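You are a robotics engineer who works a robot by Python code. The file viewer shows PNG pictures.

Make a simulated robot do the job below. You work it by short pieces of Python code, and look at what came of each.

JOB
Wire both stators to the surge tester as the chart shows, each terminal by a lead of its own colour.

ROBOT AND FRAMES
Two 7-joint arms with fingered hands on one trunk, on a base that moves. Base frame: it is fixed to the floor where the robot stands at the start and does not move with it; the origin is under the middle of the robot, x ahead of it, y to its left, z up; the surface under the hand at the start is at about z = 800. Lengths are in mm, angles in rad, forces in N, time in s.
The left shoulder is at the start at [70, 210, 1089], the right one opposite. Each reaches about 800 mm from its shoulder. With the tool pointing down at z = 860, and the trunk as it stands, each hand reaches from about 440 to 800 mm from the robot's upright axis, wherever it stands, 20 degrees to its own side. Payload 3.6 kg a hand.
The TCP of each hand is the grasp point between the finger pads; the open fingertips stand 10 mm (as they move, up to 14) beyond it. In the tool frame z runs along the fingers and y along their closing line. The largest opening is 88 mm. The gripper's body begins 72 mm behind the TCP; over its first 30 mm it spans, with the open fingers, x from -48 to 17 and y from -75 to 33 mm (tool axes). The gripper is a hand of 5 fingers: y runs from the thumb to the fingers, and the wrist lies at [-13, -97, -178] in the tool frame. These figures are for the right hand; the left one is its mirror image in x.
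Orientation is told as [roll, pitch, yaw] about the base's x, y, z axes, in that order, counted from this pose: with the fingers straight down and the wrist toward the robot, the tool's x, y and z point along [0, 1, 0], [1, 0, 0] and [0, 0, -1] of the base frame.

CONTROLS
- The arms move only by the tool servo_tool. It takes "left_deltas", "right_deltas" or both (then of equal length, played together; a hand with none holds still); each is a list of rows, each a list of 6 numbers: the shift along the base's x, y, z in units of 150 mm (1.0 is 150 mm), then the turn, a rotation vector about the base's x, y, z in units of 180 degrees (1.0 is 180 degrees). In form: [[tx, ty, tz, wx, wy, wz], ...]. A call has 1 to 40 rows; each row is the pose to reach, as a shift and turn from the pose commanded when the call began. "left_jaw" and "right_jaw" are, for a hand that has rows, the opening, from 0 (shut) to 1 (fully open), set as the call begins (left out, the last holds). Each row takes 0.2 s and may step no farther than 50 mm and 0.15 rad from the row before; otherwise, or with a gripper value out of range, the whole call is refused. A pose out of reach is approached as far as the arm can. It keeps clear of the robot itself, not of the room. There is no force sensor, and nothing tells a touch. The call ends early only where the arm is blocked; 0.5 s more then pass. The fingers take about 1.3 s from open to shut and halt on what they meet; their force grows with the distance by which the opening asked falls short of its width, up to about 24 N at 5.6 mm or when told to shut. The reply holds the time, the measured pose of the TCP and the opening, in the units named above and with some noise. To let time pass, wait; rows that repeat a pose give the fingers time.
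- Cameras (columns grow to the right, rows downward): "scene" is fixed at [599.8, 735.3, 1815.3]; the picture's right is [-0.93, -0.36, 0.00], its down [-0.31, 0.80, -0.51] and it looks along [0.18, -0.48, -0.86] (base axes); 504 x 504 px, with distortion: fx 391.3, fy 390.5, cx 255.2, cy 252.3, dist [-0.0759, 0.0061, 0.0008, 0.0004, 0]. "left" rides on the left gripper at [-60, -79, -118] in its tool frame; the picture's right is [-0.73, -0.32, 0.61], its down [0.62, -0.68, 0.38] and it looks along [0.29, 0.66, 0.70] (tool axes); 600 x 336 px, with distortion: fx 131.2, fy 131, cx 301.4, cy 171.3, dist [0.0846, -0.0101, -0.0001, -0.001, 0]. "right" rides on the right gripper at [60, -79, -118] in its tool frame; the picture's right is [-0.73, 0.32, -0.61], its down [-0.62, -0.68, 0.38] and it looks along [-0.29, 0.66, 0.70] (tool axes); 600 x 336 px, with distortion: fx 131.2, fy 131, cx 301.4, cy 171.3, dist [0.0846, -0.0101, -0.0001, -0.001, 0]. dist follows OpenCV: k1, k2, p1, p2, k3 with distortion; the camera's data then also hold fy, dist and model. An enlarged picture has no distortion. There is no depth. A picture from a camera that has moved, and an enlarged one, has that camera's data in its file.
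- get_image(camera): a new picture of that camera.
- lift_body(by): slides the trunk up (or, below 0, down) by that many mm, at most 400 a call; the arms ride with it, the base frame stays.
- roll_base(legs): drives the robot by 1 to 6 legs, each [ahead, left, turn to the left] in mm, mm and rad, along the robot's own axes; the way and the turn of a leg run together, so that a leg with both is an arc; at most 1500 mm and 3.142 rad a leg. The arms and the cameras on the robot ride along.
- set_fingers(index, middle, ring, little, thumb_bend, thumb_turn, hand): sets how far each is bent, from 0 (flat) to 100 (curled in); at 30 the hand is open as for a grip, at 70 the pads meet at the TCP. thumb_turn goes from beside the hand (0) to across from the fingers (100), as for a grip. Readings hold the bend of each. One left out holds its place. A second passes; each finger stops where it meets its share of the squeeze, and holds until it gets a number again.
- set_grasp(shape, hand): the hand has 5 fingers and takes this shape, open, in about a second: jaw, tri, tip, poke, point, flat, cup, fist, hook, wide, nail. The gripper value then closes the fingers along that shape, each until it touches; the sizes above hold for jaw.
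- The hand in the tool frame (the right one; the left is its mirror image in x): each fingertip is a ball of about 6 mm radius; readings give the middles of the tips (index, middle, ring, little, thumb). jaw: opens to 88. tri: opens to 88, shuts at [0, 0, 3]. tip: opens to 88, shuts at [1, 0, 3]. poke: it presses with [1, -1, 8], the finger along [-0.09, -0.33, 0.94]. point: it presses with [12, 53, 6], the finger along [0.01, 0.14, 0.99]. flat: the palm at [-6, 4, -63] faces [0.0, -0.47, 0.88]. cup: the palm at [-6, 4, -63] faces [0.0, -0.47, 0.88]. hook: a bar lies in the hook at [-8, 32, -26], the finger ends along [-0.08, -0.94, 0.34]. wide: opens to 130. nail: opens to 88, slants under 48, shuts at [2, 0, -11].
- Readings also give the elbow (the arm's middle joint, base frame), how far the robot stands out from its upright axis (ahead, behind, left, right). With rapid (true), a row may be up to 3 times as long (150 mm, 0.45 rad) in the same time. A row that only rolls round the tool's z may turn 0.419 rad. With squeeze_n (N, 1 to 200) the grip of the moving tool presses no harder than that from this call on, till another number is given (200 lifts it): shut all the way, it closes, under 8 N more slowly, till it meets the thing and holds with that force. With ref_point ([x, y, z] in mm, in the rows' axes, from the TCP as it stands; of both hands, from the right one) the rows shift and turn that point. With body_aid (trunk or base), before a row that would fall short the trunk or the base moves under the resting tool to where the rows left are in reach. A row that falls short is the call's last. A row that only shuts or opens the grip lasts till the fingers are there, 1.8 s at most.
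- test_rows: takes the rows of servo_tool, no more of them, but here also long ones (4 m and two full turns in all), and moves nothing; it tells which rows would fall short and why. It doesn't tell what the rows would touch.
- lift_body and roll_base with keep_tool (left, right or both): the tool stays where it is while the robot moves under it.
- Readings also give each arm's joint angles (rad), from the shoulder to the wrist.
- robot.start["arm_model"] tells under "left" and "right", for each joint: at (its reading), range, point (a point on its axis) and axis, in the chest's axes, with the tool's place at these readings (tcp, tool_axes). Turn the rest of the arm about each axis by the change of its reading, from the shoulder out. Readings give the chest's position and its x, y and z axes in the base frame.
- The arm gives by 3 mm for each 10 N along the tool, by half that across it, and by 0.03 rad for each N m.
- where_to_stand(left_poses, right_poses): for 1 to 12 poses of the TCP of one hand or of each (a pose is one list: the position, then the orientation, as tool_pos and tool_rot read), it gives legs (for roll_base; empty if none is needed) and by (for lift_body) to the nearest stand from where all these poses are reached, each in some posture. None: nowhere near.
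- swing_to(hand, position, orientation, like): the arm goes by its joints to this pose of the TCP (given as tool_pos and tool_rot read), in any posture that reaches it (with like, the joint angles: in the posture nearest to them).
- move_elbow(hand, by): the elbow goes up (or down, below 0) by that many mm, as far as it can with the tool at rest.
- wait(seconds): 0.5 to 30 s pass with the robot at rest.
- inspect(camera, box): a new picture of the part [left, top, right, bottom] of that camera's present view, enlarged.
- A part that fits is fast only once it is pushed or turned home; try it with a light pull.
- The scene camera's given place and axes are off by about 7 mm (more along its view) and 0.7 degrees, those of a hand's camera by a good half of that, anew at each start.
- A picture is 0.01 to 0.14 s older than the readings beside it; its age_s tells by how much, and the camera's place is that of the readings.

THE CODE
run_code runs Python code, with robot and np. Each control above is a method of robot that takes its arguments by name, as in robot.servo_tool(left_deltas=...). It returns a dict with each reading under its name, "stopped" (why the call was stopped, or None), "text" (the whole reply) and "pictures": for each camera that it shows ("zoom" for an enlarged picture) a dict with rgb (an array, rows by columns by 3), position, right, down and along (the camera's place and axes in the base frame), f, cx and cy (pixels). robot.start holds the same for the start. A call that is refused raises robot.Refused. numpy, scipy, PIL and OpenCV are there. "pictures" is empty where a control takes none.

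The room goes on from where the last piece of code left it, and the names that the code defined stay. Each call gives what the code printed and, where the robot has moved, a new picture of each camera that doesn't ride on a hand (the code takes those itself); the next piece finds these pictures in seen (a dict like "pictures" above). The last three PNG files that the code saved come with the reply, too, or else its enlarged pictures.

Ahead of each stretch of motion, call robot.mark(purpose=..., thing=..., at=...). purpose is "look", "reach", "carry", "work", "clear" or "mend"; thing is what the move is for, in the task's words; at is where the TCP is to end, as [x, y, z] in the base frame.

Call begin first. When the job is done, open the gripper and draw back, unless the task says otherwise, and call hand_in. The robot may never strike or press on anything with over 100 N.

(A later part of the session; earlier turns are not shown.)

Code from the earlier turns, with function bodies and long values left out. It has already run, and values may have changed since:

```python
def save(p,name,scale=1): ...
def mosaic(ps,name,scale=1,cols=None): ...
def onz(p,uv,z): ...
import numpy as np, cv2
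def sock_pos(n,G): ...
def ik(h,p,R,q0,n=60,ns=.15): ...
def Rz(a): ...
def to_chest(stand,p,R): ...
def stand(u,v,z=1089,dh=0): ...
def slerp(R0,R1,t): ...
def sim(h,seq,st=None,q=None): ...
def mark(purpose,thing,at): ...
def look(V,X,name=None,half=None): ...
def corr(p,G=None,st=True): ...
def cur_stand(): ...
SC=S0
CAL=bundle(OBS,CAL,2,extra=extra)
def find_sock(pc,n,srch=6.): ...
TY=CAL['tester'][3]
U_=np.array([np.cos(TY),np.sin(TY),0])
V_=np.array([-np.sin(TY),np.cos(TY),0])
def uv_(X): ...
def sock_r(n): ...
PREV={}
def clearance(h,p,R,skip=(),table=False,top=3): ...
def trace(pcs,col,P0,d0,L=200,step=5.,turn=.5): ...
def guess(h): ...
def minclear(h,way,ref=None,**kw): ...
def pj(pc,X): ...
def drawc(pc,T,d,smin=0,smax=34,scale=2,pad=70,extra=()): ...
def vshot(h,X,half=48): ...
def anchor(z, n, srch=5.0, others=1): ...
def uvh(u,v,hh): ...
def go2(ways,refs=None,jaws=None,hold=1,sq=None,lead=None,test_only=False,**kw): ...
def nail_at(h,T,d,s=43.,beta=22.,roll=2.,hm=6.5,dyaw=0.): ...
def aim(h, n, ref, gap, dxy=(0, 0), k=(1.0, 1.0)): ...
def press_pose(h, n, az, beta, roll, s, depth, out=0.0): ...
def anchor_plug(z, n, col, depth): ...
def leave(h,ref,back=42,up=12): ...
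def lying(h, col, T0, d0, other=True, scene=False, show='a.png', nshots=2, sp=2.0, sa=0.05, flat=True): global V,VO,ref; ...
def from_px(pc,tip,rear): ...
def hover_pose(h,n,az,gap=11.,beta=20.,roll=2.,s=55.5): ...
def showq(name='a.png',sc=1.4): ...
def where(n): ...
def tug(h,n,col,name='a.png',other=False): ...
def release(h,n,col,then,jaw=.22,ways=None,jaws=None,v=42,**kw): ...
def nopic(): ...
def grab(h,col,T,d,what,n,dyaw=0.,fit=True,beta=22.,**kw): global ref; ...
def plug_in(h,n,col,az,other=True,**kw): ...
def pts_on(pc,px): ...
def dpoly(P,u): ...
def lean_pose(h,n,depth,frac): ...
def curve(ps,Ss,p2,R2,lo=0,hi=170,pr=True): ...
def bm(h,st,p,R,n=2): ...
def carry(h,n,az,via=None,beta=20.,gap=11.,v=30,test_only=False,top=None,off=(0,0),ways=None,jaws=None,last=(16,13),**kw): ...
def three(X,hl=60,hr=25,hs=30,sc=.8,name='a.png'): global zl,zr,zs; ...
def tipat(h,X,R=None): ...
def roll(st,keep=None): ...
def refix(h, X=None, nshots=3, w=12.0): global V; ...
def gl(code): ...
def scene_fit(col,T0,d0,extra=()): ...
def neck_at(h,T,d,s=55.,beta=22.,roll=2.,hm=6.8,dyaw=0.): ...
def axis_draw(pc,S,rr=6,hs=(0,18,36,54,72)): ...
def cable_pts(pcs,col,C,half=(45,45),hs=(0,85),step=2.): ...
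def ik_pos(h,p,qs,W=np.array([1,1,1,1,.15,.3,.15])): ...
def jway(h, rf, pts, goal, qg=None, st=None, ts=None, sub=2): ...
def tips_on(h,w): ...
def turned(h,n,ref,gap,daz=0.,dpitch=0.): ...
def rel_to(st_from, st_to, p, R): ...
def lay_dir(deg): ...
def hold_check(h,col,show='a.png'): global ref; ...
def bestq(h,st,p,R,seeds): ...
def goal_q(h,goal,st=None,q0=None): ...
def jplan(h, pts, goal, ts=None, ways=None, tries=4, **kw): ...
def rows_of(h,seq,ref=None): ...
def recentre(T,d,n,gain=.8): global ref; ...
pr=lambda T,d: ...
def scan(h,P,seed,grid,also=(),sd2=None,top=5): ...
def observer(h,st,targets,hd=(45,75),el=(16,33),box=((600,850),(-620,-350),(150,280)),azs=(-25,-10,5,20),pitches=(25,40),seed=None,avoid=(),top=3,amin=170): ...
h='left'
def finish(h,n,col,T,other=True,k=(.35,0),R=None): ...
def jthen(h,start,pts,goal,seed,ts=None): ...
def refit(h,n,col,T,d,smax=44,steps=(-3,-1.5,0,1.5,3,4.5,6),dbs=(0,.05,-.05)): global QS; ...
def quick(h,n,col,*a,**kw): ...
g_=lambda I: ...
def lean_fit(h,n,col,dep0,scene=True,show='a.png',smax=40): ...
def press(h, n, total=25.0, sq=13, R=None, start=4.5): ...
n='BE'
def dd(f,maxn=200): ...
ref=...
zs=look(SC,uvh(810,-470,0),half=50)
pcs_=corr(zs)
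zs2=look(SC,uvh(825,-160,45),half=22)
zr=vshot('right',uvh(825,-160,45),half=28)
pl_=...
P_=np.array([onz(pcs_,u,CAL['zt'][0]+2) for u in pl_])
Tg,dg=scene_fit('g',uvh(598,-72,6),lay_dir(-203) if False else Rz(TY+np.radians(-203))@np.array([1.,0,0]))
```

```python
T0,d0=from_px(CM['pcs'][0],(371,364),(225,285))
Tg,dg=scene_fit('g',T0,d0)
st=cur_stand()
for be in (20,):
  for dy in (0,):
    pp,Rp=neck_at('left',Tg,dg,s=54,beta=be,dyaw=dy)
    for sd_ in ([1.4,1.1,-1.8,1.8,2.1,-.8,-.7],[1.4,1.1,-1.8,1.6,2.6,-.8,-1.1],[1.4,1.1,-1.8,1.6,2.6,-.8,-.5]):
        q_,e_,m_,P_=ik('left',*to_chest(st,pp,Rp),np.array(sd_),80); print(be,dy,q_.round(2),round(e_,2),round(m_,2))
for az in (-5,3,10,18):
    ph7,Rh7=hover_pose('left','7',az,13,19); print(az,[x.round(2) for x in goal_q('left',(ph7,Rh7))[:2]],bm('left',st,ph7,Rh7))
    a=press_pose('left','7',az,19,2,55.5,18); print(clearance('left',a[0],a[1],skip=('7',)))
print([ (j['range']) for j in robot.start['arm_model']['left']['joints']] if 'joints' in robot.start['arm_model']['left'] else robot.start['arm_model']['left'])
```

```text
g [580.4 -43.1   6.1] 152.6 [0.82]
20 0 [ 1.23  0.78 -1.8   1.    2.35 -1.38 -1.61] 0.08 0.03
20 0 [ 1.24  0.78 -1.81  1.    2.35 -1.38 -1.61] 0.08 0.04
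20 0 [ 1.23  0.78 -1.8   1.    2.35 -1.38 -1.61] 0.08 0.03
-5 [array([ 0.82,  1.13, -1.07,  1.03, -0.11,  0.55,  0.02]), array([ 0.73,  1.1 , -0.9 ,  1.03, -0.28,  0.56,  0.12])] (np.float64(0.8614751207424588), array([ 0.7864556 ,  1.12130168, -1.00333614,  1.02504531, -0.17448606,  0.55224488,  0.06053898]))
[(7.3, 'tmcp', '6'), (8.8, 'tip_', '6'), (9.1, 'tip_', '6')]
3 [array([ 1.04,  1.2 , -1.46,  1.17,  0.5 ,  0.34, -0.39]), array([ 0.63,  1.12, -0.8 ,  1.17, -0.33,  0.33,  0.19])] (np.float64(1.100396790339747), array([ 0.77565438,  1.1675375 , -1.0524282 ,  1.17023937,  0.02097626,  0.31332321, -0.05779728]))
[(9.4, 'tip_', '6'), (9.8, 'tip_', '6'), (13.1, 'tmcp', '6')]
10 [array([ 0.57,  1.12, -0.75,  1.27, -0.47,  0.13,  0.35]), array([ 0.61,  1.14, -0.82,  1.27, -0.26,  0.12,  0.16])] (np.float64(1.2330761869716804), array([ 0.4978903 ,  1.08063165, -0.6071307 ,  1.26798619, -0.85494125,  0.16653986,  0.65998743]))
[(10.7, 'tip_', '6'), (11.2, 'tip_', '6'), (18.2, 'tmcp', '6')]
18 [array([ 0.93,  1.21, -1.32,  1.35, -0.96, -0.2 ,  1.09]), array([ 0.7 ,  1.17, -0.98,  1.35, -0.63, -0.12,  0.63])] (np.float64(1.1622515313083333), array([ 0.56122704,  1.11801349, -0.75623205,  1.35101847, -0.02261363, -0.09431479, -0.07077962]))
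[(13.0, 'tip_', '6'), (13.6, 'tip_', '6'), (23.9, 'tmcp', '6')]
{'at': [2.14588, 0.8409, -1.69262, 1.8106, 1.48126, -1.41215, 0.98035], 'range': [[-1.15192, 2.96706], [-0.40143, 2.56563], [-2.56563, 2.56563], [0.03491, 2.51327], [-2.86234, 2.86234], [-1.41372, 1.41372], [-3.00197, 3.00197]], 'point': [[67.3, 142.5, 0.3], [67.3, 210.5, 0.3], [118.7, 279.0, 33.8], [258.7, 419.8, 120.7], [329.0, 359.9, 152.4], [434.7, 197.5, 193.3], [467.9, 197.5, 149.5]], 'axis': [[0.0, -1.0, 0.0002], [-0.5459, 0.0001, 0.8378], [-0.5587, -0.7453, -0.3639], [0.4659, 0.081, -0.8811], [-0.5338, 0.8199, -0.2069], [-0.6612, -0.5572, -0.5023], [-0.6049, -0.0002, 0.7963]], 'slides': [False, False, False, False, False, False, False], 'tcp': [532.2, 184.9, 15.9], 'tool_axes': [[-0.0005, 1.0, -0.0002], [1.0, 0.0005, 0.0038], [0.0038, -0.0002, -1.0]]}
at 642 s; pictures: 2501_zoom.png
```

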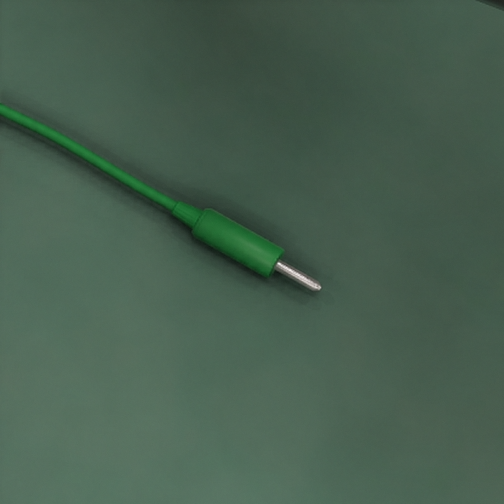

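```python
dd(scan);dd(bm);dd(stand);dd(bestq)
sd_=np.array([1.4,1.1,-1.8,1.6,2.3,-.8,-1.1])
for dz in (0,-60,-120,-180):
  row=[]
  for be,dy in ((20,0),(14,0),(26,0),(20,8),(20,15),(14,12)):
    pp,Rp=neck_at('left',Tg,dg,s=54,beta=be,dyaw=np.radians(dy) if False else dy)
    st2=(st[0],st[1],st[2],st[3]+dz)
    q_,e_,m_,P_=ik('left',*to_chest(st2,pp,Rp),sd_,80); row.append((be,dy,round(e_,1),round(m_,2)))
  print(dz,[tuple(float(x) for x in r_) for r_ in row])
dd(nail_at); dd(neck_at)
```

```text
build_list:0 =>out 
 grid get_iter for_iter unpack_sequence =>u, v =>dh, z_ 
 stand + NULL u, v z_ np .radians dh (1) (4) =>st build_list:0 =>ms 
 P get_iter for_iter =>Pk 
 ik + NULL h build_list:1 to_chest + NULL st build_list:1 Pk list_extend (6) (0) list_extend seed list_append 45 list_append (6) (0) unpack_sequence =>q =>e =>m =>_ ms .append e 1 bool(<) pop_jump_if_false q 2 [] -1 bool(<) pop_jump_if_false m jump_forward -1 (1) jump_backward 
 end_for 
 out .append min + NULL ms (1) u, v dh, z_ build_tuple:4 np .round ms 2 (2) q build_tuple:4 (1) jump_backward 
 end_for 
 out .sort <code object <lambda> at 0x7fb1e58f5ed0, file "code292", line 10> make_function ('key',) (1) 0 =>k 
 out get_iter for_iter unpack_sequence =>m =>g =>ms, q 
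 stand + NULL g 0 [] g 1 [] g 3 [] np .radians g 2 [] (1) (4) =>st, also get_iter A swap build_list:0 swap get_iter for_iter =>A round + NULL bestq + NULL h, st build_list:2 A list_extend sd2 list_append (6) (0) 0 [] 2 (2) list_append jump_backward end_for =>mi =>A 
 mi to_bool pop_jump_if_false min + NULL mi (1) 0.3 bool(<) pop_jump_if_false jump_backward 
 print + NULL '  ' g ms, q .round 1 (1) mi (5) k 1 += =>k 
 k top bool(>=) pop_jump_if_true jump_backward return_const 
 end_for return_const 
 swap 
 swap =>A reraise

 best_ik + NULL h, st p, R n ('n',) (5) =>r, r pop_jump_if_not_none -1 np .zeros 7 (1) build_tuple:2 return_value r 0 [] r 1 [] build_tuple:2 return_value
u U_ * v V_ * + =>P, P 0 [] P 1 [] TY dh + z build_tuple:4 return_value

 seeds get_iter s_ swap build_list:0 swap get_iter for_iter =>s_ ik + NULL h build_list:1 to_chest + NULL st, p R (3) list_extend s_ list_append 80 list_append (6) (0) list_append jump_backward end_for =>c =>s_ c get_iter q e m _ swap build_list:0 swap get_iter for_iter unpack_sequence =>q, e =>m, _ e 1 bool(<) pop_jump_if_true jump_backward m, q build_tuple:2 list_append jump_backward end_for =>c =>m =>e =>q =>_ 
 c to_bool pop_jump_if_false max + NULL c <code object <lambda> at 0x7fb1e58f4c70, file "code278", line 5> make_function ('key',) (2) return_value -1 np .zeros 7 (1) build_tuple:2 return_value 
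 swap 
 swap =>s_ reraise 
 swap 
 swap =>_ =>m =>e =>q reraise
0 [(20.0, 0.0, 0.1, 0.04), (14.0, 0.0, 0.0, 0.13), (26.0, 0.0, 24.0, 0.0), (20.0, 8.0, 0.0, 0.11), (20.0, 15.0, 0.0, 0.17), (14.0, 12.0, 0.0, 0.24)]
-60 [(20.0, 0.0, 0.1, 0.02), (14.0, 0.0, 0.1, 0.1), (26.0, 0.0, 22.8, 0.0), (20.0, 8.0, 0.1, 0.09), (20.0, 15.0, 0.0, 0.15), (14.0, 12.0, 0.0, 0.21)]
-120 [(20.0, 0.0, 5.7, 0.0), (14.0, 0.0, 0.0, 0.05), (26.0, 0.0, 34.7, 0.0), (20.0, 8.0, 0.1, 0.04), (20.0, 15.0, 0.0, 0.11), (14.0, 12.0, 0.0, 0.16)]
-180 [(20.0, 0.0, 24.5, 0.0), (14.0, 0.0, 1.9, 0.0), (26.0, 0.0, 58.1, 0.0), (20.0, 8.0, 4.1, 0.0), (20.0, 15.0, 0.0, 0.04), (14.0, 12.0, 0.0, 0.09)]

 np .arctan2 d 1 [] d 0 [] (2) np .radians dyaw (1) + =>yaw pick_R + NULL h, yaw np .radians beta (1) (3) =>R np .array np .cos yaw (1) np .sin yaw (1) 0 build_list:3 (1) =>dh, dh np .sign np .cross dh, R None None build_slice:2 1 build_tuple:2 [] (2) 2 [] (1) * =>ax Rot .from_rotvec ax np .radians roll (1) * (1) .as_matrix (0) R @ =>R 
 T, s d * - =>pg, pg 2 copy copy [] hm 6.05 - += swap swap => pg, R SGN h [] 1.2 * -0.4 -10.6 build_list:3 @ - R build_tuple:2 return_value

 need + NULL -3 T 2 [] s, d 2 [] * - CAL 'zt' [] 0 [] - 6 - swap copy < copy to_bool pop_jump_if_false 14 < jump_forward swap 'plug is not on the mat' (2) 
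 nail_at + NULL h, T d, s beta, roll hm, dyaw (8) unpack_sequence =>_, R T, s d * - =>pg, pg 2 copy copy [] hm 6.05 - += swap swap => pg, R SGN h [] 2.8 * -1.2 -10.8 build_list:3 @ - R build_tuple:2 return_value
at 642 s; pictures: none, as the robot has not moved
```

```python
pp,Rp=neck_at(h,Tg,dg,s=54,beta=15,dyaw=5)
lv=leave(h,ref,42,25)
then=jthen(h,lv[-1],[uvh(760,-270,150),uvh(660,-120,120),uv_(pp) is None or pp+[0,0,50]],(pp+[0,0,11],Rp),sd_,ts=[.2,.7,.95])
print([uv_(p_).round().tolist() for p_,_ in lv+then])
print(minclear(h,lv+then,ref,skip=(n,)))
go2({h:lv+then},{h:ref},v=42,w=.13,v0=6,v1=4,test_only=True)
```

```text
goal [ 1.2   0.9  -1.68  1.18  2.27 -1.26 -1.52] 0.0 0.15
[[873.0, -318.0, 83.0], [832.0, -324.0, 110.0], [796.0, -297.0, 130.0], [760.0, -270.0, 150.0], [710.0, -195.0, 135.0], [660.0, -120.0, 120.0], [644.0, -95.0, 83.0], [628.0, -69.0, 46.0], [628.0, -69.0, 26.0], [628.0, -69.0, 7.0]]
((14.6, 'tip_', 'BN', 0), 41)
20 rows every row is in reach {'left': {'err': 0.0, 'margin': 0.17, 'end': 0.17, 'elbow_min': 1045, 'q': [1.22, 0.9, -1.72, 1.18, 2.29, -1.25, -1.53]}}
at 642 s; pictures: scene
```

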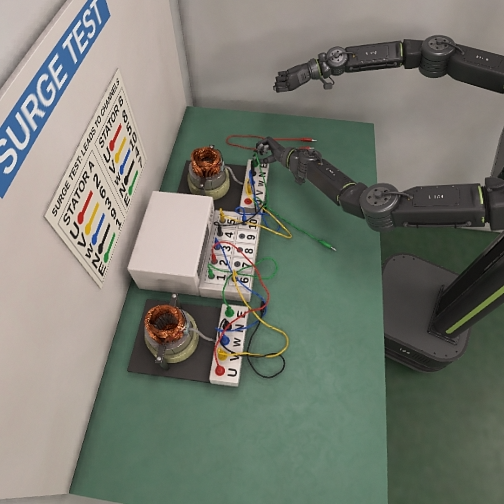

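```python
r=release(h,n,'g',then,jaw=.22)
if r:
    mark('reach',"green lead's second plug",pp)
    T,d=lying(h,'g',Tg,dg,other=False)
    save(look(SC,uvh(790,-170,40),half=52),'b.png',1.6)
```

```text
t 643.0 asked [ 0.   0.  -1.5] moved [-0.   0.2  2. ] thumb [-1.4, -16.1, -11.2] gap 32.0 
20 rows left t 648.0 off [-0.3  0.5  4. ] q [ 1.31  0.92 -1.86  1.25  2.36 -1.18 -1.53] gap 33.3 
  NO FIX for L566
  NO FIX for L566
  plug [581.8 -47.7   6.7] yaw 152.3 slope 0.7 moved [ 2.4 -4.1  0.7] q [0.87] fix [] [0. 0. 0.]
at 648 s; pictures: scene, a.png, b.png
```

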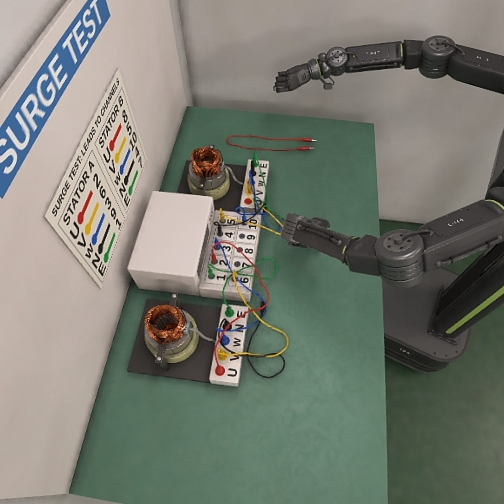

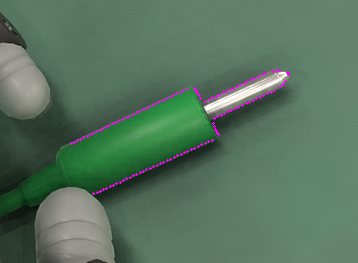

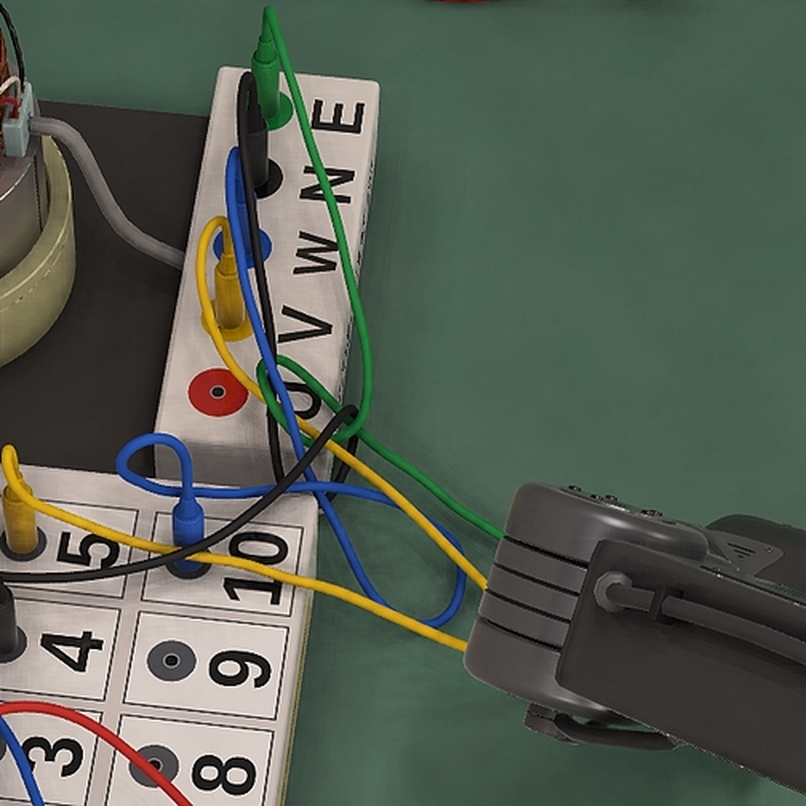

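```python
n='7'; S=sock_pos(n,CAL)
grab(h,'g',T,d,"green lead's second plug",n,dyaw=4,fit=False,beta=16)
```

```text
5 rows left t 649.5 off [ 0.8 -1.4  1.1] q [ 1.28  0.86 -1.84  1.15  2.37 -1.22 -1.57] gap 33.6 
  t 650.3 asked [0. 0. 0.] moved [-0.3  0.2 -0.2] thumb [-3.5, -12.7, -11.8] gap 20.0 
  t 651.4 asked [ 0  0 23] moved [ 1.9 -0.5 20.4] thumb [-2.3, -11.6, -12.2] gap 16.2 
  lifted {'beta': 8.6, 'skew': -7.4, 's': 55.3, 'out': 0.5, 'y': -3.3, 'gap': 16.2} [0.75]
at 651 s; pictures: scene, a.png
```

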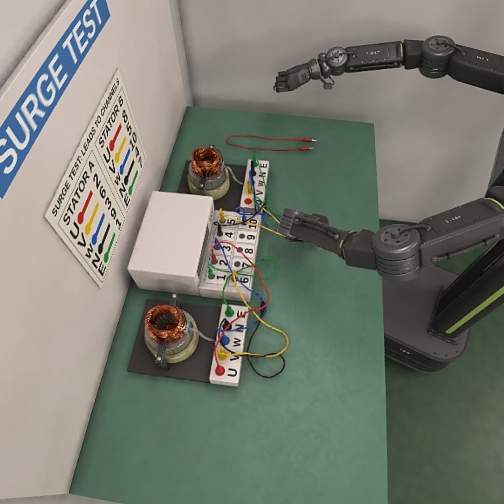

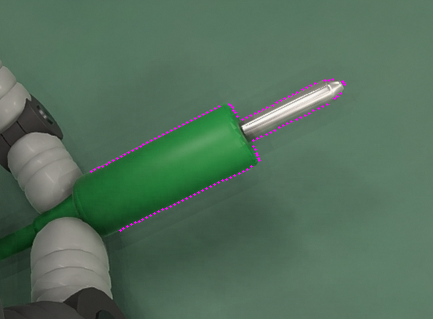

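```python
p,R=ref; print(uv_(p))
for tgt,dy in (((552,-30,28),0),((560,-15,28),-3),((575,5,28),-6),((600,35,28),-10),((545,-50,28),4)):
    w=[(uvh(*tgt),Rz(np.radians(dy))@R)]
    print(tgt,round(np.hypot(tgt[0]-815,tgt[1]+160)),round(np.degrees(np.arctan2(tgt[1]+160,tgt[0]-815))),end=' '); go2({h:w},{h:ref},v=20,test_only=True)
ph,Rh=hover_pose(h,n,8,13,15)
avoid=[ph,ph+Rh@np.array([13,-97,-178.]),ph+Rh@np.array([0,40,-60.])]
got=observer('right',st,[S+[0,0,10]],hd=(45,85),el=(20,45),box=((640,840),(-420,-100),(180,340)),avoid=avoid,amin=150,top=6)
```

```text
[630.1 -75.2  18. ]
(552, -30, 28) 293 154 7 rows every row is in reach {'left': {'err': 0.0, 'margin': 0.18, 'end': 0.26, 'elbow_min': 1120, 'q': [1.27, 1.17, -1.8, 1.6, 2.24, -1.15, -1.43]}}
(560, -15, 28) 293 150 7 rows every row is in reach {'left': {'err': 0.0, 'margin': 0.17, 'end': 0.2, 'elbow_min': 1120, 'q': [1.29, 1.16, -1.82, 1.54, 2.25, -1.22, -1.51]}}
(575, 5, 28) 291 145 7 rows every row is in reach {'left': {'err': 0.0, 'margin': 0.12, 'end': 0.12, 'elbow_min': 1120, 'q': [1.31, 1.14, -1.85, 1.44, 2.27, -1.3, -1.62]}}
(600, 35, 28) 290 138 8 rows every row is in reach {'left': {'err': 0.8, 'margin': 0.0, 'end': 0.0, 'elbow_min': 1119, 'q': [1.35, 1.09, -1.91, 1.26, 2.31, -1.41, -1.78]}}
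(545, -50, 28) 292 158 7 rows every row is in reach {'left': {'err': 0.0, 'margin': 0.19, 'end': 0.34, 'elbow_min': 1120, 'q': [1.25, 1.17, -1.78, 1.66, 2.22, -1.07, -1.33]}}
   (np.int64(760), np.int64(-220), np.int64(260), -25, 25) ['d439 hd50 el25'] 0.32 elbow [ 387. -449.  432.]
   (np.int64(720), np.int64(-140), np.int64(260), 5, 25) ['d442 hd48 el24'] 0.32 elbow [ 384. -451.  446.]
   (np.int64(680), np.int64(-100), np.int64(260), 20, 25) ['d443 hd46 el24'] 0.37 elbow [ 386. -466.  413.]
   (np.int64(720), np.int64(-140), np.int64(260), 20, 25) ['d447 hd54 el24'] 0.4 elbow [ 385. -474.  381.]
   (np.int64(760), np.int64(-180), np.int64(260), 5, 25) ['d449 hd56 el24'] 0.36 elbow [ 386. -463.  414.]
   (np.int64(720), np.int64(-180), np.int64(260), -10, 25) ['d457 hd47 el24'] 0.36 elbow [ 379. -459.  459.]
at 651 s; pictures: scene
```

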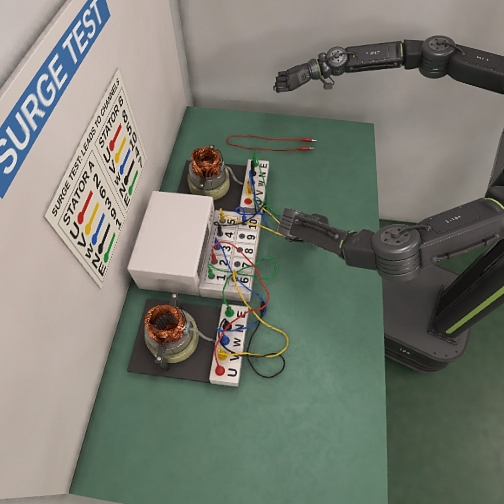

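```python
w=[(uvh(570,-18,30),Rz(np.radians(-3))@R)]
r=go2({h:w},{h:ref},v=16,v0=6,acc=6,v1=4)
ref=w[-1]
hold_check(h,'g',show='a.png')
save(look(SC,uvh(770,-110,40),half=62),'b.png',1.7)
```

```text
8 rows left t 653.4 off [-0.  -2.3 -1. ] q [ 1.37  1.15 -1.91  1.54  2.29 -1.19 -1.53] gap 15.5 
  hold {'beta': 10.4, 'skew': -6.4, 's': 55.0, 'out': 0.6, 'y': -3.3, 'gap': 15.5} [0.77]
at 653 s; pictures: scene, a.png, b.png
```

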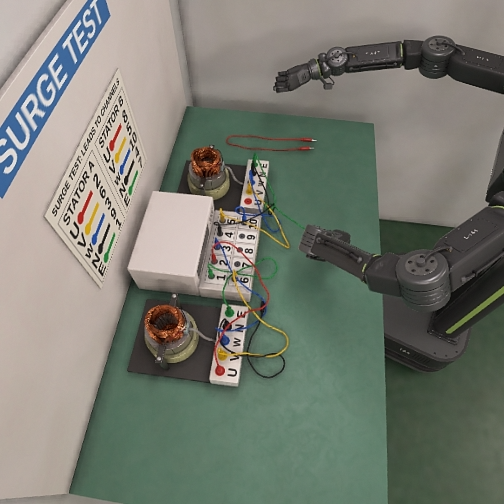

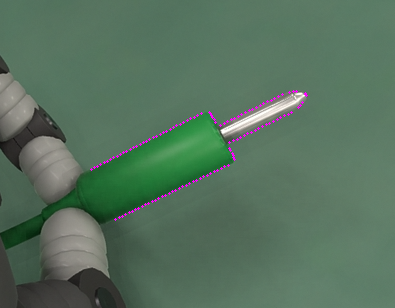

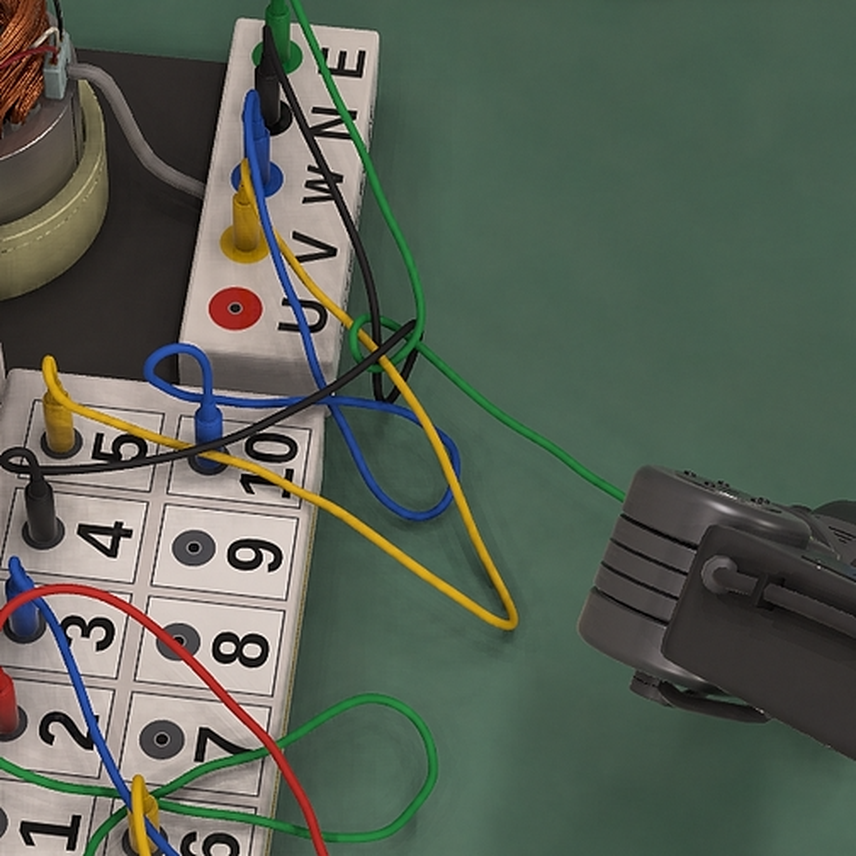

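```python
ph,Rh=hover_pose(h,n,8,13,13)
pre=ph-55*U_+[0,0,62]-8*V_
w=jplan(h,[uvh(640,0,90),uvh(730,35,160)],(pre,Rh),ts=[.35,.75])
print(tips_on(h,w))
po,Ro=got[0]
wr=[(uvh(800,-400,260),slerp(guess('right')[1],Ro,.5)),(po,Ro)]
go2({h:w,'right':wr},{h:ref},v=28,w=.11,v0=7,acc=8,v1=3,test_only=True)
for p_,R_ in w: print(uv_(p_).round(), uv_(p_+R_@np.array([13,-97,-178.])).round(), uv_(p_+R_@np.array([-60,-79,-118.])).round(), round(np.linalg.norm(p_-(sock_pos('BE',CAL)+[0,0,50]))))
print(uv_(po),uv_(po+Ro@np.array([-13,-97,-178.])),uv_(po+Ro@np.array([60,-79,-118.])))
```

```text
plan 18 rows, goal [ 1.09  1.44 -1.49  1.66  1.78  0.24 -1.69] margin 0.23 0.85 clear (101.3, 'tip_', '6', 30)
[[554.0, 18.0, 58.0], [590.0, 21.0, 72.0], [642.0, 32.0, 91.0], [698.0, 44.0, 114.0], [751.0, 56.0, 125.0], [805.0, 68.0, 137.0]]
21 rows every row is in reach {'left': {'err': 0.0, 'margin': 0.23, 'end': 0.85, 'elbow_min': 1139, 'q': [1.12, 1.44, -1.53, 1.66, 1.78, 0.24, -1.69]}, 'right': {'err': 0.0, 'margin': 0.23, 'end': 0.32, 'elbow_min': 1138, 'q': [1.78, -0.08, -2.0, 1.3, 0.4, -0.61, 0.47]}}
[604.  -9.  60.] [641.  84. 237.] [569.  89. 173.] 404
[640.   0.  90.] [615. 107. 261.] [564. 100. 180.] 388
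[685.  18. 125.] [596. 125. 273.] [574. 109. 180.] 380
[730.  35. 160.] [591. 134. 271.] [599. 115. 177.] 382
[775.  49. 176.] [611. 136. 258.] [638. 119. 167.] 384
[819.  62. 192.] [637. 137. 241.] [681. 122. 157.] 393
[ 760. -220.  260.] [ 576.5 -244.8  343.6] [ 606.8 -235.5  252.7]
at 653 s; pictures: scene
```

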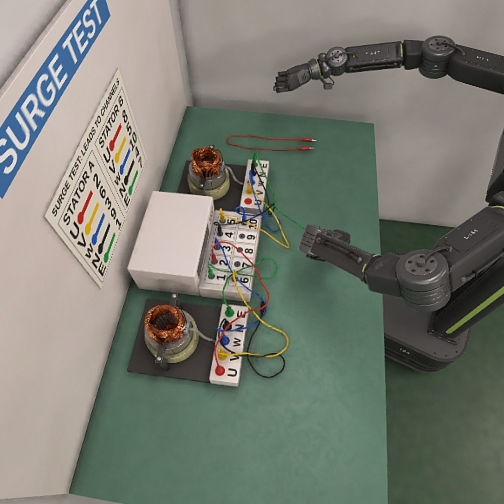

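```python
dd(sim)
for az in (-4,2,8):
    ph,Rh=hover_pose(h,n,az,13,13)
    pre=ph-55*U_+[0,0,62]-8*V_
    w=jplan(h,[uvh(640,0,90),uvh(730,35,160)],(pre,Rh),ts=[.35,.75])
    for ex in ([(ph+[0,0,55],Rh)],[(ph+[0,0,55],Rh),(ph,Rh)],[(ph+[0,0,55],Rh),(ph,Rh),(ph-[0,0,35],Rh)]):
        print(az,end=' '); go2({h:w+ex},{h:ref},v=28,w=.11,v0=7,acc=8,v1=3,test_only=True)
```

```text
st copy to_bool pop_jump_if_true cur_stand + NULL (0) =>st, q pop_jump_if_not_none joints + NULL h (1) jump_forward q =>q 0 =>worst 9 =>mm 9999 =>ez build_list:0 =>Qs 
 seq get_iter for_iter unpack_sequence =>p, R 
 ik + NULL h build_list:1 to_chest + NULL st, p R (3) list_extend q list_append 14 list_append 0.1 list_append (6) (0) unpack_sequence =>q, e =>m, P max + NULL worst, e (2) =>worst min + NULL mm, m (2) =>mm min + NULL ez, P 3 [] 2 [] st 3 [] + (2) =>ez, Qs .append q (1) jump_backward 
 end_for 
 dict + NULL round + NULL worst 1 (2) round + NULL mm 2 (2) round + NULL m 2 (2) round + NULL ez (1) q ('err', 'margin', 'end', 'elbow_min', 'q') (5) return_value
  plan 19 rows, goal [ 1.3   1.43 -1.72  1.51  0.7   0.37 -0.64] margin 0.23 0.96 clear (98.2, 'tip_', '6', 31)
-4 23 rows every row is in reach {'left': {'err': 0.2, 'margin': 0.23, 'end': 0.93, 'elbow_min': 1138, 'q': [1.24, 1.25, -1.64, 1.19, 0.46, 0.48, -0.37]}}
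-4 25 rows every row is in reach {'left': {'err': 0.0, 'margin': 0.23, 'end': 0.84, 'elbow_min': 1109, 'q': [1.07, 1.16, -1.56, 1.05, 0.56, 0.57, -0.5]}}
-4 26 rows every row is in reach {'left': {'err': 0.1, 'margin': 0.23, 'end': 0.77, 'elbow_min': 1088, 'q': [1.0, 1.08, -1.54, 0.93, 0.6, 0.64, -0.55]}}
  plan 18 rows, goal [ 1.16  1.44 -1.57  1.59  1.1   0.26 -1.03] margin 0.23 0.92 clear (99.7, 'tip_', '6', 30)
2 23 rows every row is in reach {'left': {'err': 1.0, 'margin': 0.23, 'end': 0.86, 'elbow_min': 1140, 'q': [1.29, 1.27, -1.71, 1.28, 0.77, 0.35, -0.64]}}
2 24 rows every row is in reach {'left': {'err': 0.0, 'margin': 0.23, 'end': 0.93, 'elbow_min': 1116, 'q': [1.12, 1.19, -1.64, 1.16, 0.87, 0.45, -0.76]}}
2 25 rows every row is in reach {'left': {'err': 0.0, 'margin': 0.23, 'end': 0.89, 'elbow_min': 1096, 'q': [1.03, 1.12, -1.62, 1.05, 0.89, 0.52, -0.79]}}
  plan 18 rows, goal [ 1.09  1.44 -1.49  1.66  1.78  0.24 -1.69] margin 0.23 0.85 clear (101.3, 'tip_', '6', 30)
8 23 rows every row is in reach {'left': {'err': 0.0, 'margin': 0.23, 'end': 0.99, 'elbow_min': 1137, 'q': [1.2, 1.29, -1.57, 1.37, 1.19, 0.23, -1.07]}}
8 24 rows every row is in reach {'left': {'err': 0.0, 'margin': 0.23, 'end': 1.0, 'elbow_min': 1113, 'q': [1.07, 1.2, -1.56, 1.25, 1.21, 0.35, -1.1]}}
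8 25 rows every row is in reach {'left': {'err': 0.0, 'margin': 0.23, 'end': 0.99, 'elbow_min': 1095, 'q': [1.0, 1.13, -1.57, 1.14, 1.19, 0.43, -1.09]}}
at 653 s; pictures: scene
```

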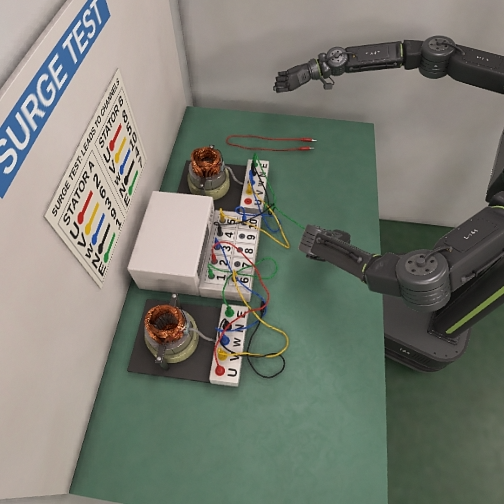

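```python
ph,Rh=hover_pose(h,n,1,13,13)
pre=ph-50*U_+[0,0,62]-6*V_
w=jplan(h,[uvh(640,0,90),uvh(730,35,160)],(pre,Rh),ts=[.35,.75])
r=go2({h:w,'right':wr},{h:ref},v=28,w=.11,v0=7,acc=8,v1=3)
if r:
    ref=w[-1]
    hold_check(h,'g',show='c.png')
    zl=vshot(h,S+[0,0,40],70); zr=vshot('right',S+[0,0,40],32); zs=look(SC,S+[0,0,40],half=32)
    pl_,pr_,ps_=corr(zl),corr(zr),corr(zs)
    mosaic([axis_draw(pl_,S),axis_draw(pr_,S)],'a.png',1.6,cols=1); mosaic([axis_draw(ps_,S)],'b.png',1.7)
```

```text
plan 19 rows, goal [ 1.19  1.43 -1.6   1.55  0.96  0.28 -0.88] margin 0.23 0.91 clear (96.4, 'tip_', '6', 31)
21 rows left t 658.7 off [ 2.7 -0.7 -2.2] q [ 1.4   1.43 -1.83  1.57  1.1   0.31 -1.01] gap 14.3 
21 rows right t 658.7 off [ 0.5 -0.3 -0.4] q [ 1.75 -0.06 -1.95  1.32  0.39 -0.64  0.42] gap 31.0 
  hold {'beta': 7.7, 'skew': -13.8, 's': 54.1, 'out': 0.4, 'y': -3.9, 'gap': 14.3} [0.67]
at 659 s; pictures: scene, c.png, a.png, b.png
```

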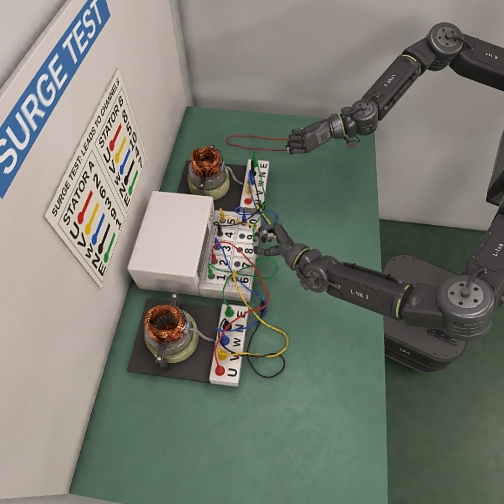

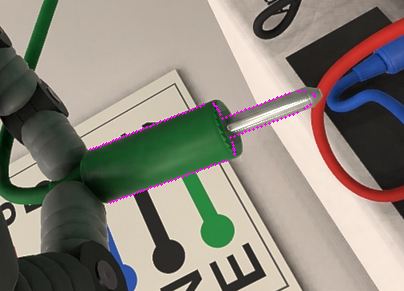

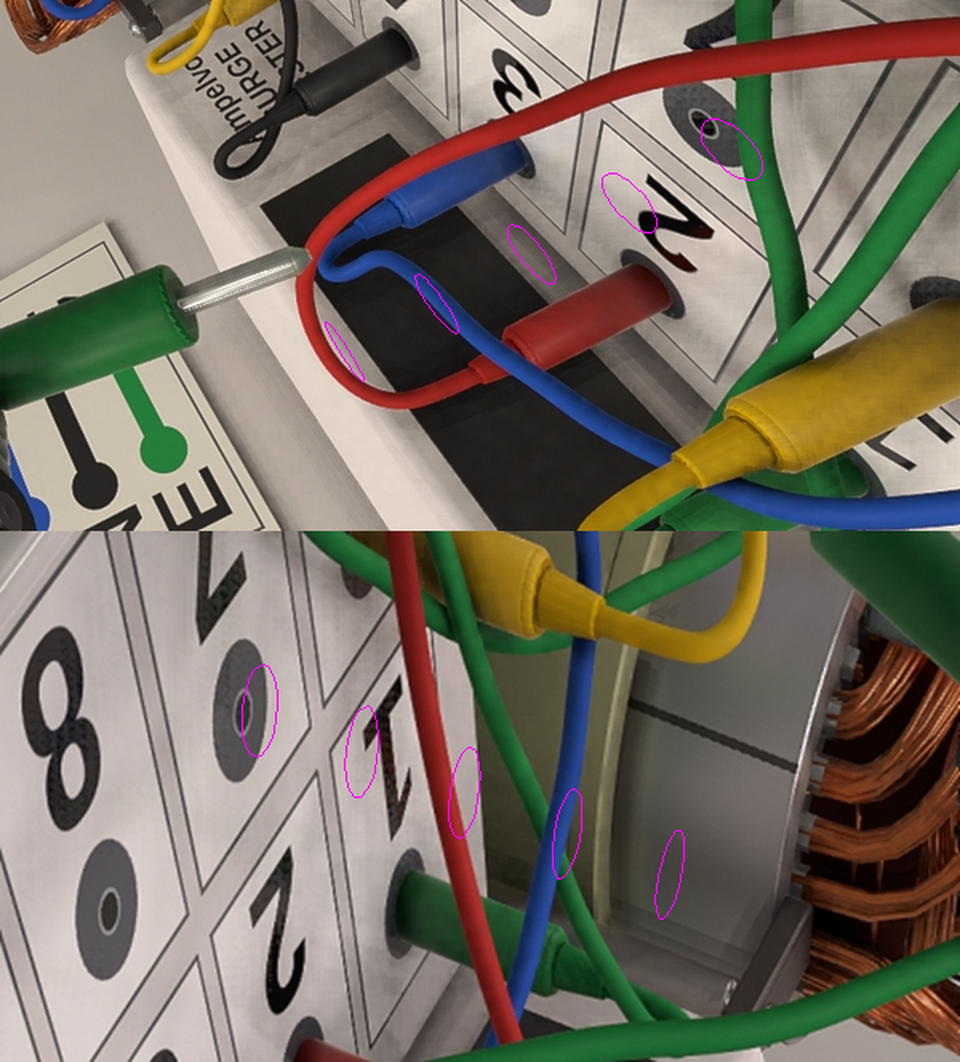

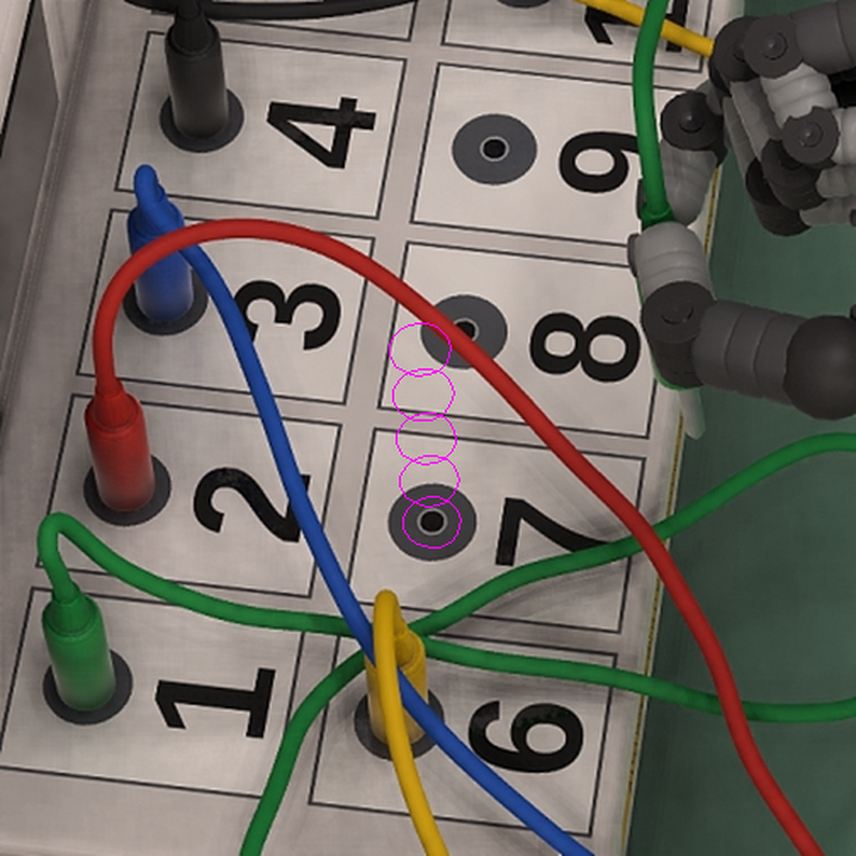

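```python
for z_,hh in ((zl,'left'),(zr,'right')):
    pc_,g_2=anchor(z_,n,srch=9.0,others=2); print(hh,g_2,CAL['st:'+z_['station']].round(3))
    if g_2: PREV[hh]=CAL['st:'+z_['station']].copy()
pl_,pr_=corr(zl),corr(zr)
def summ(G,key=2,step=6):
    if len(G)==0: print('none'); return
    for k in np.arange(G[:,key].min(),G[:,key].max()+1,step):
        m=(G[:,key]>=k)&(G[:,key]<k+step)
        if m.any(): print('  ',G[m].mean(0).round(0),G[m].std(0).round(0),m.sum())
G=cable_pts([pl_,ps_],'r',S,half=(70,60),hs=(0,100),step=1.5); print('red L+S'); summ(G,0,8)
G=cable_pts([pl_,pr_,ps_],'r',S,half=(70,60),hs=(0,100),step=1.5); print('red 3'); summ(G,0,8)
G=cable_pts([pl_,ps_],'g',S,half=(50,40),hs=(0,60),step=1.5); print('green'); summ(G,0,8)
nopic()
```

```text
left [] [ 3.976  0.948 -1.455  0.001  0.006 -0.002]
right [('7', 0.04), ('8', 0.14)] [ 2.313  2.21   1.13  -0.001  0.001 -0.002]
red L+S
   [-57.  23.  20.] [ 2.  5. 16.] 80
   [-51.  23.  40.] [ 2.  9. 20.] 175
   [-43.  15.  40.] [ 2. 11. 24.] 109
   [-35.   6.  37.] [ 3. 12. 24.] 95
   [-27.  -4.  33.] [ 2. 10. 21.] 83
   [-19.  -8.  39.] [ 2. 10. 20.] 82
   [-11. -14.  43.] [ 3.  9. 19.] 100
   [ -2. -20.  45.] [ 2.  8. 17.] 97
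   [  5. -24.  47.] [ 2.  8. 16.] 96
   [ 13. -29.  48.] [ 3.  7. 14.] 135
   [ 22. -34.  48.] [ 2.  7. 14.] 121
   [ 29. -38.  46.] [ 2.  8. 15.] 120
   [ 37. -41.  42.] [ 3. 10. 17.] 123
   [ 45. -44.  37.] [ 2. 13. 21.] 92
   [ 53. -47.  29.] [ 2. 15. 23.] 92
   [ 63. -11.  19.] [ 2. 17. 17.] 617
   [68. -8. 19.] [ 1.  7. 14.] 567
red 3
   [ 18. -38.  36.] [0. 0. 0.] 1
   [60. -0.  3.] [0. 1. 1.] 4
green
   [-38.  10.  14.] [2. 2. 3.] 45
   [-31.  13.  14.] [2. 2. 2.] 51
   [-23.  17.  14.] [2. 2. 2.] 42
   [-14.  25.  18.] [3. 5. 5.] 73
   [-6. 31. 16.] [2. 3. 7.] 96
   [-2. 28.  6.] [1. 3. 5.] 22
   [18. 27.  3.] [2. 1. 3.] 27
   [25. 27.  2.] [2. 1. 2.] 18
   [33. 27.  4.] [3. 4. 8.] 11
   [43. 36. 24.] [ 2.  6. 13.] 22
   [48. 37. 28.] [ 1.  5. 10.] 36
at 659 s; pictures: a.png
```

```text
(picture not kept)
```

```python
G=cable_pts([pr_,ps_],'r',S,half=(70,60),hs=(0,100),step=1.0); print('red R+S'); summ(G,0,8)
G=cable_pts([pr_,ps_],'g',S,half=(50,40),hs=(0,60),step=1.0); print('green R+S'); summ(G,0,8)
print(find_sock(pl_,n,9.0),find_sock(pl_,'8',9.0),pj(pl_,S[None]))
zr2=vshot('right',S+[0,0,50]-30*U_,55); mosaic([axis_draw(corr(zr2),S)],'a.png',1.7)
```

```text
red R+S
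   [-30.  -0.  33.] [2. 2. 1.] 104
   [-23.  -6.  37.] [2. 2. 2.] 109
   [-14. -12.  41.] [2. 2. 2.] 104
   [ -6. -16.  46.] [2. 2. 2.] 115
   [  1. -20.  50.] [2. 2. 2.] 105
   [  9. -24.  54.] [2. 1. 2.] 97
   [ 16. -36.  39.] [ 1.  7. 12.] 67
   [58. 14. 25.] [ 2.  8. 14.] 175
   [63.  4.  3.] [1. 2. 2.] 101
green R+S
   [-17.  22.  16.] [2. 4. 7.] 176
   [-9. 30. 14.] [2. 5. 7.] 306
   [-4. 34. 15.] [1. 2. 7.] 58
   [15. 39. 25.] [2. 1. 1.] 58
   [21. 40. 28.] [2. 0. 1.] 29
   [48. 32. 17.] [2. 2. 6.] 147
None None [[456.27096781  93.07277588]]
at 659 s; pictures: a.png
```

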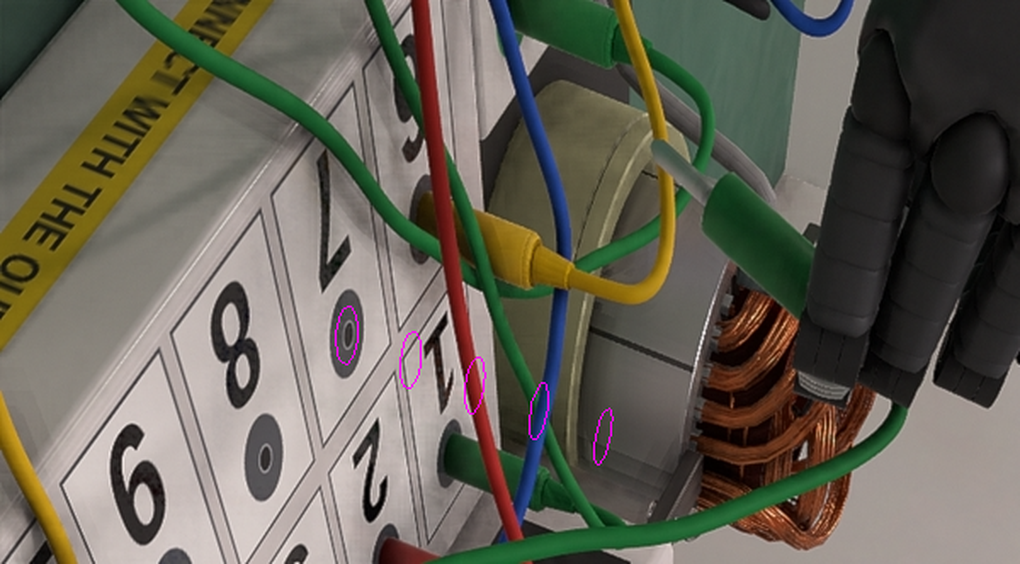

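```python
a1=aim(h,n,ref,58,k=(0,.25)); a2=aim(h,n,ref,14,k=(0,.25))
print(uv_(ref[0]),uv_(a1[0]),uv_(a2[0]),minclear(h,[a1,a2],ref,skip=(n,)))
r=go2({h:[a1,a2]},{h:ref},v=16,w=.1,v0=6,acc=6,v1=3,blend=12)
if r:
    ref=a2
    hold_check(h,'g',None)
    T,d,q=quick(h,n,'g',wide=2,smax=44); showq('b.png')
    three(S+[0,0,30],60,25,30)
```

```text
[826.1  62.7 190.4] [879.7  58.2 171.8] [879.7  58.2 127.8] ((26.4, 'tmcp', '6', 7), 8)
10 rows left t 661.6 off [ 1.1 -1.9 -1.4] q [ 1.24  1.16 -1.84  1.15  1.06  0.54 -0.85] gap 13.9 
  hold {'beta': -0.4, 'skew': -14.4, 's': 56.6, 'out': 1.0, 'y': -3.7, 'gap': 13.9} [0.6]
  t 661.6 beta 5.5 skew -11.2 s 54.6 out -0.3 y -4.5 gap 13.9 | tip-socket u,v,z [-2.08 -1.52 11.87] top leans [ 7.3 -6.3] q [0.59 0.42] sd [0.24 0.09 0.12] [[], [('7', 0.04), ('8', 0.11)]] 1.6+1.5s
at 662 s; pictures: scene, b.png, a.png
```

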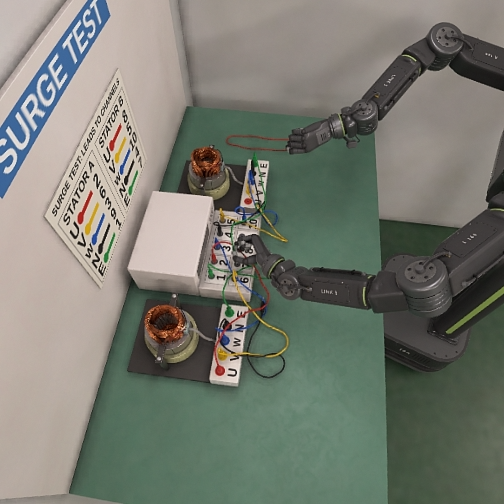

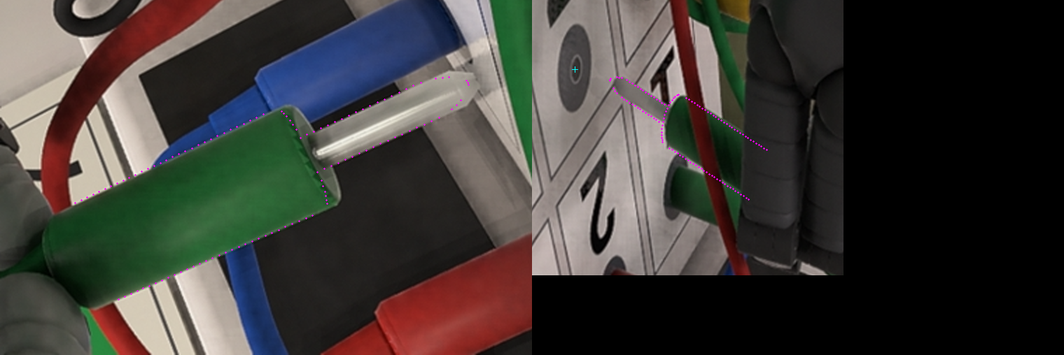

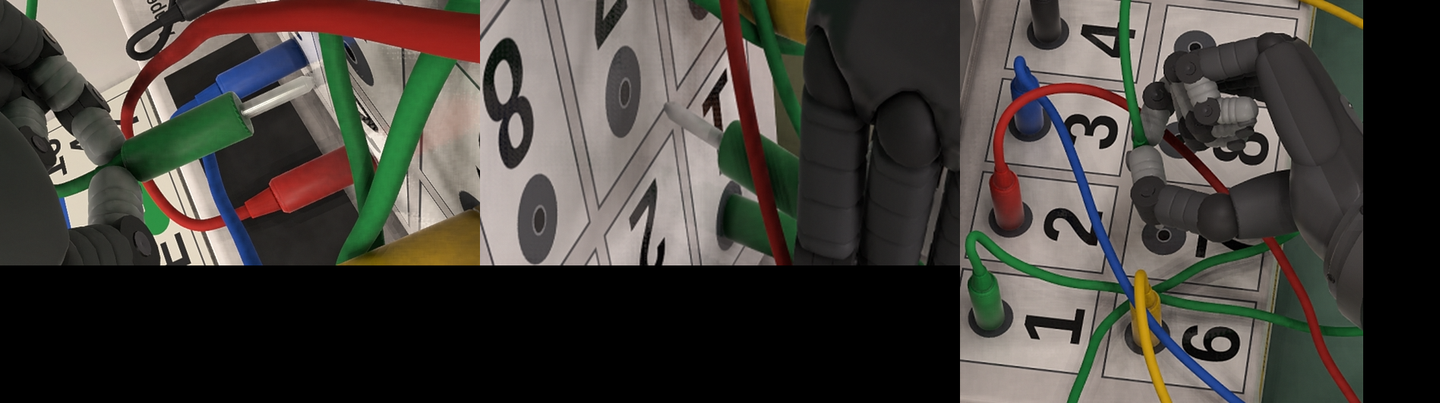

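```python
dd(find_sock); dd(anchor_plug)
z=vshot(h,S-22*V_+[0,0,4],42); pc=corr(z)
I=pc['rgb'].copy()
for m in ('7','8','9'):
    X=sock_pos(m,CAL); print(m,sock_r(m),find_sock(pc,m,9.0),pj(pc,X[None]))
    for rr in (2.0,sock_r(m)):
        a=np.linspace(0,2*np.pi,40); U=pj(pc,X+np.c_[np.cos(a),np.sin(a),0*a]*rr)
        for u in np.round(U).astype(int):
            if 0<=u[0]<I.shape[1] and 0<=u[1]<I.shape[0]: I[u[1],u[0]]=(255,0,255)
mosaic([I],'a.png',2)
```

```text
sock_pos + NULL n CAL (2) =>X, X pc 'position' [] - pc 'along' [] @ =>dist int + NULL np .ceil srch, pc 'f' [] * dist / 1.3 * (1) (1) 2 + =>w 
 abs + NULL X, pc 'position' [] - 2 [] (1) np .linalg .norm X, pc 'position' [] - (1) / 0.15 bool(<) pop_jump_if_false return_const 
 synth + NULL pc, n X, n 0 [] .isdigit (0) to_bool pop_jump_if_false 13.0 jump_forward 16.0 (4) unpack_sequence =>Tm, m =>lo 
 m .sum (0) 60 bool(<) pop_jump_if_false return_const 
 cv2 .copyMakeBorder pc 'rgb' [] 400 400 400 400 cv2 .BORDER_REPLICATE (6) =>B, lo w - 400 + unpack_sequence =>x0, y0 
 min + NULL x0, y0 (2) 0 bool(<) pop_jump_if_false return_const 
 B, y0 y0, Tm .shape 0 [] + 2 w * + build_slice:2 x0, x0 Tm .shape 1 [] + 2 w * + build_slice:2 build_tuple:2 [] =>I 
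 I .shape 0 [] Tm .shape 0 [] 2 w * + bool(<) pop_jump_if_true I .shape 1 [] Tm .shape 1 [] 2 w * + bool(<) pop_jump_if_false return_const 
 np .nan_to_num cv2 .matchTemplate I .astype np .float32 (1) Tm .astype np .float32 (1) cv2 .TM_CCOEFF_NORMED m .astype np .float32 (1) ('mask',) (4) -1 -1 -1 ('nan', 'posinf', 'neginf') (4) =>S 
 np .unravel_index S .argmax (0) S .shape (2) unpack_sequence =>j, i proj + NULL pc, X (2) i, w - j, w - build_list:2 + =>u 
 S .max (0) 0.45 bool(<) pop_jump_if_true 0 u 0 [] swap copy bool(<) pop_jump_if_false pc 'rgb' [] .shape 1 [] bool(<) pop_jump_if_false jump_forward return_const 0 u 1 [] swap copy bool(<) pop_jump_if_false pc 'rgb' [] .shape 0 [] bool(<) pop_jump_if_true return_const return_const 
 fit_sock + NULL pc onz + NULL pc u X 2 [] (3) sock_r + NULL n (1) (1.5, 0.8, 0.6) (4) =>f 
 f to_bool pop_jump_if_true return_const 
 f 0 [] float + NULL S .max (0) (1) f 3 [] f 2 [] sock_r + NULL n (1) / np .linalg .norm f 0 [] u - (1) build_tuple:5 return_value

 make_cell make_cell 
 corr + NULL z (1) =>pc sock_pos + NULL n CAL (2) =>S, S 0 0 depth build_list:3 - =>T0 unit + NULL S, pc 'position' [] - (1) =>ry 
 T0 ry build_tuple:2 <code object <lambda> at 0x7fb1e5b5dcb0, file "<string>", line 105> make_function set_function_attribute =>pr 
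 mfit + NULL pc build_list:1 np .zeros 3 (1) build_list:0 (0, 0, 1.5) list_extend build_list:0 (0, 0, -1.5) list_extend 1.5 np .cross ry UP (2) * -1.5 np .cross ry UP (2) * build_tuple:5 get_iter o swap build_list:0 swap get_iter for_iter =>o T0 o + UP unary_negative build_tuple:2 list_append jump_backward end_for swap =>o pr, col depth 1 + 30 (6) unpack_sequence =>T, d =>q, sd 
 T 20 d * - T0 20 UP * + - =>e CAL 'st:' z 'station' [] + [] None 3 copy copy copy binary_slice baseT + NULL STBASE z 'station' [] [] (1) 0 [] .T e @ -= swap swap swap => print + NULL '  camera off by' e unary_negative .round 2 (1) 'q' np .round q 2 (2) (4) corr + NULL z (1) return_value 
 swap 
 swap =>o reraise
7 9.25 (array([396.02897742, 229.68381007]), 0.48068323731422424, 37, np.float64(0.9378339988217087), np.float64(4.6871876914521255)) [[414.73991757 256.34437537]]
8 9.25 (array([237.86753459,  20.73837455]), 0.6580626368522644, 40, np.float64(0.9328111319559734), np.float64(9.615356861645903)) [[249.32266595  39.25934017]]
9 9.25 None [[ 138.13709685 -106.65484318]]
at 662 s; pictures: a.png
```

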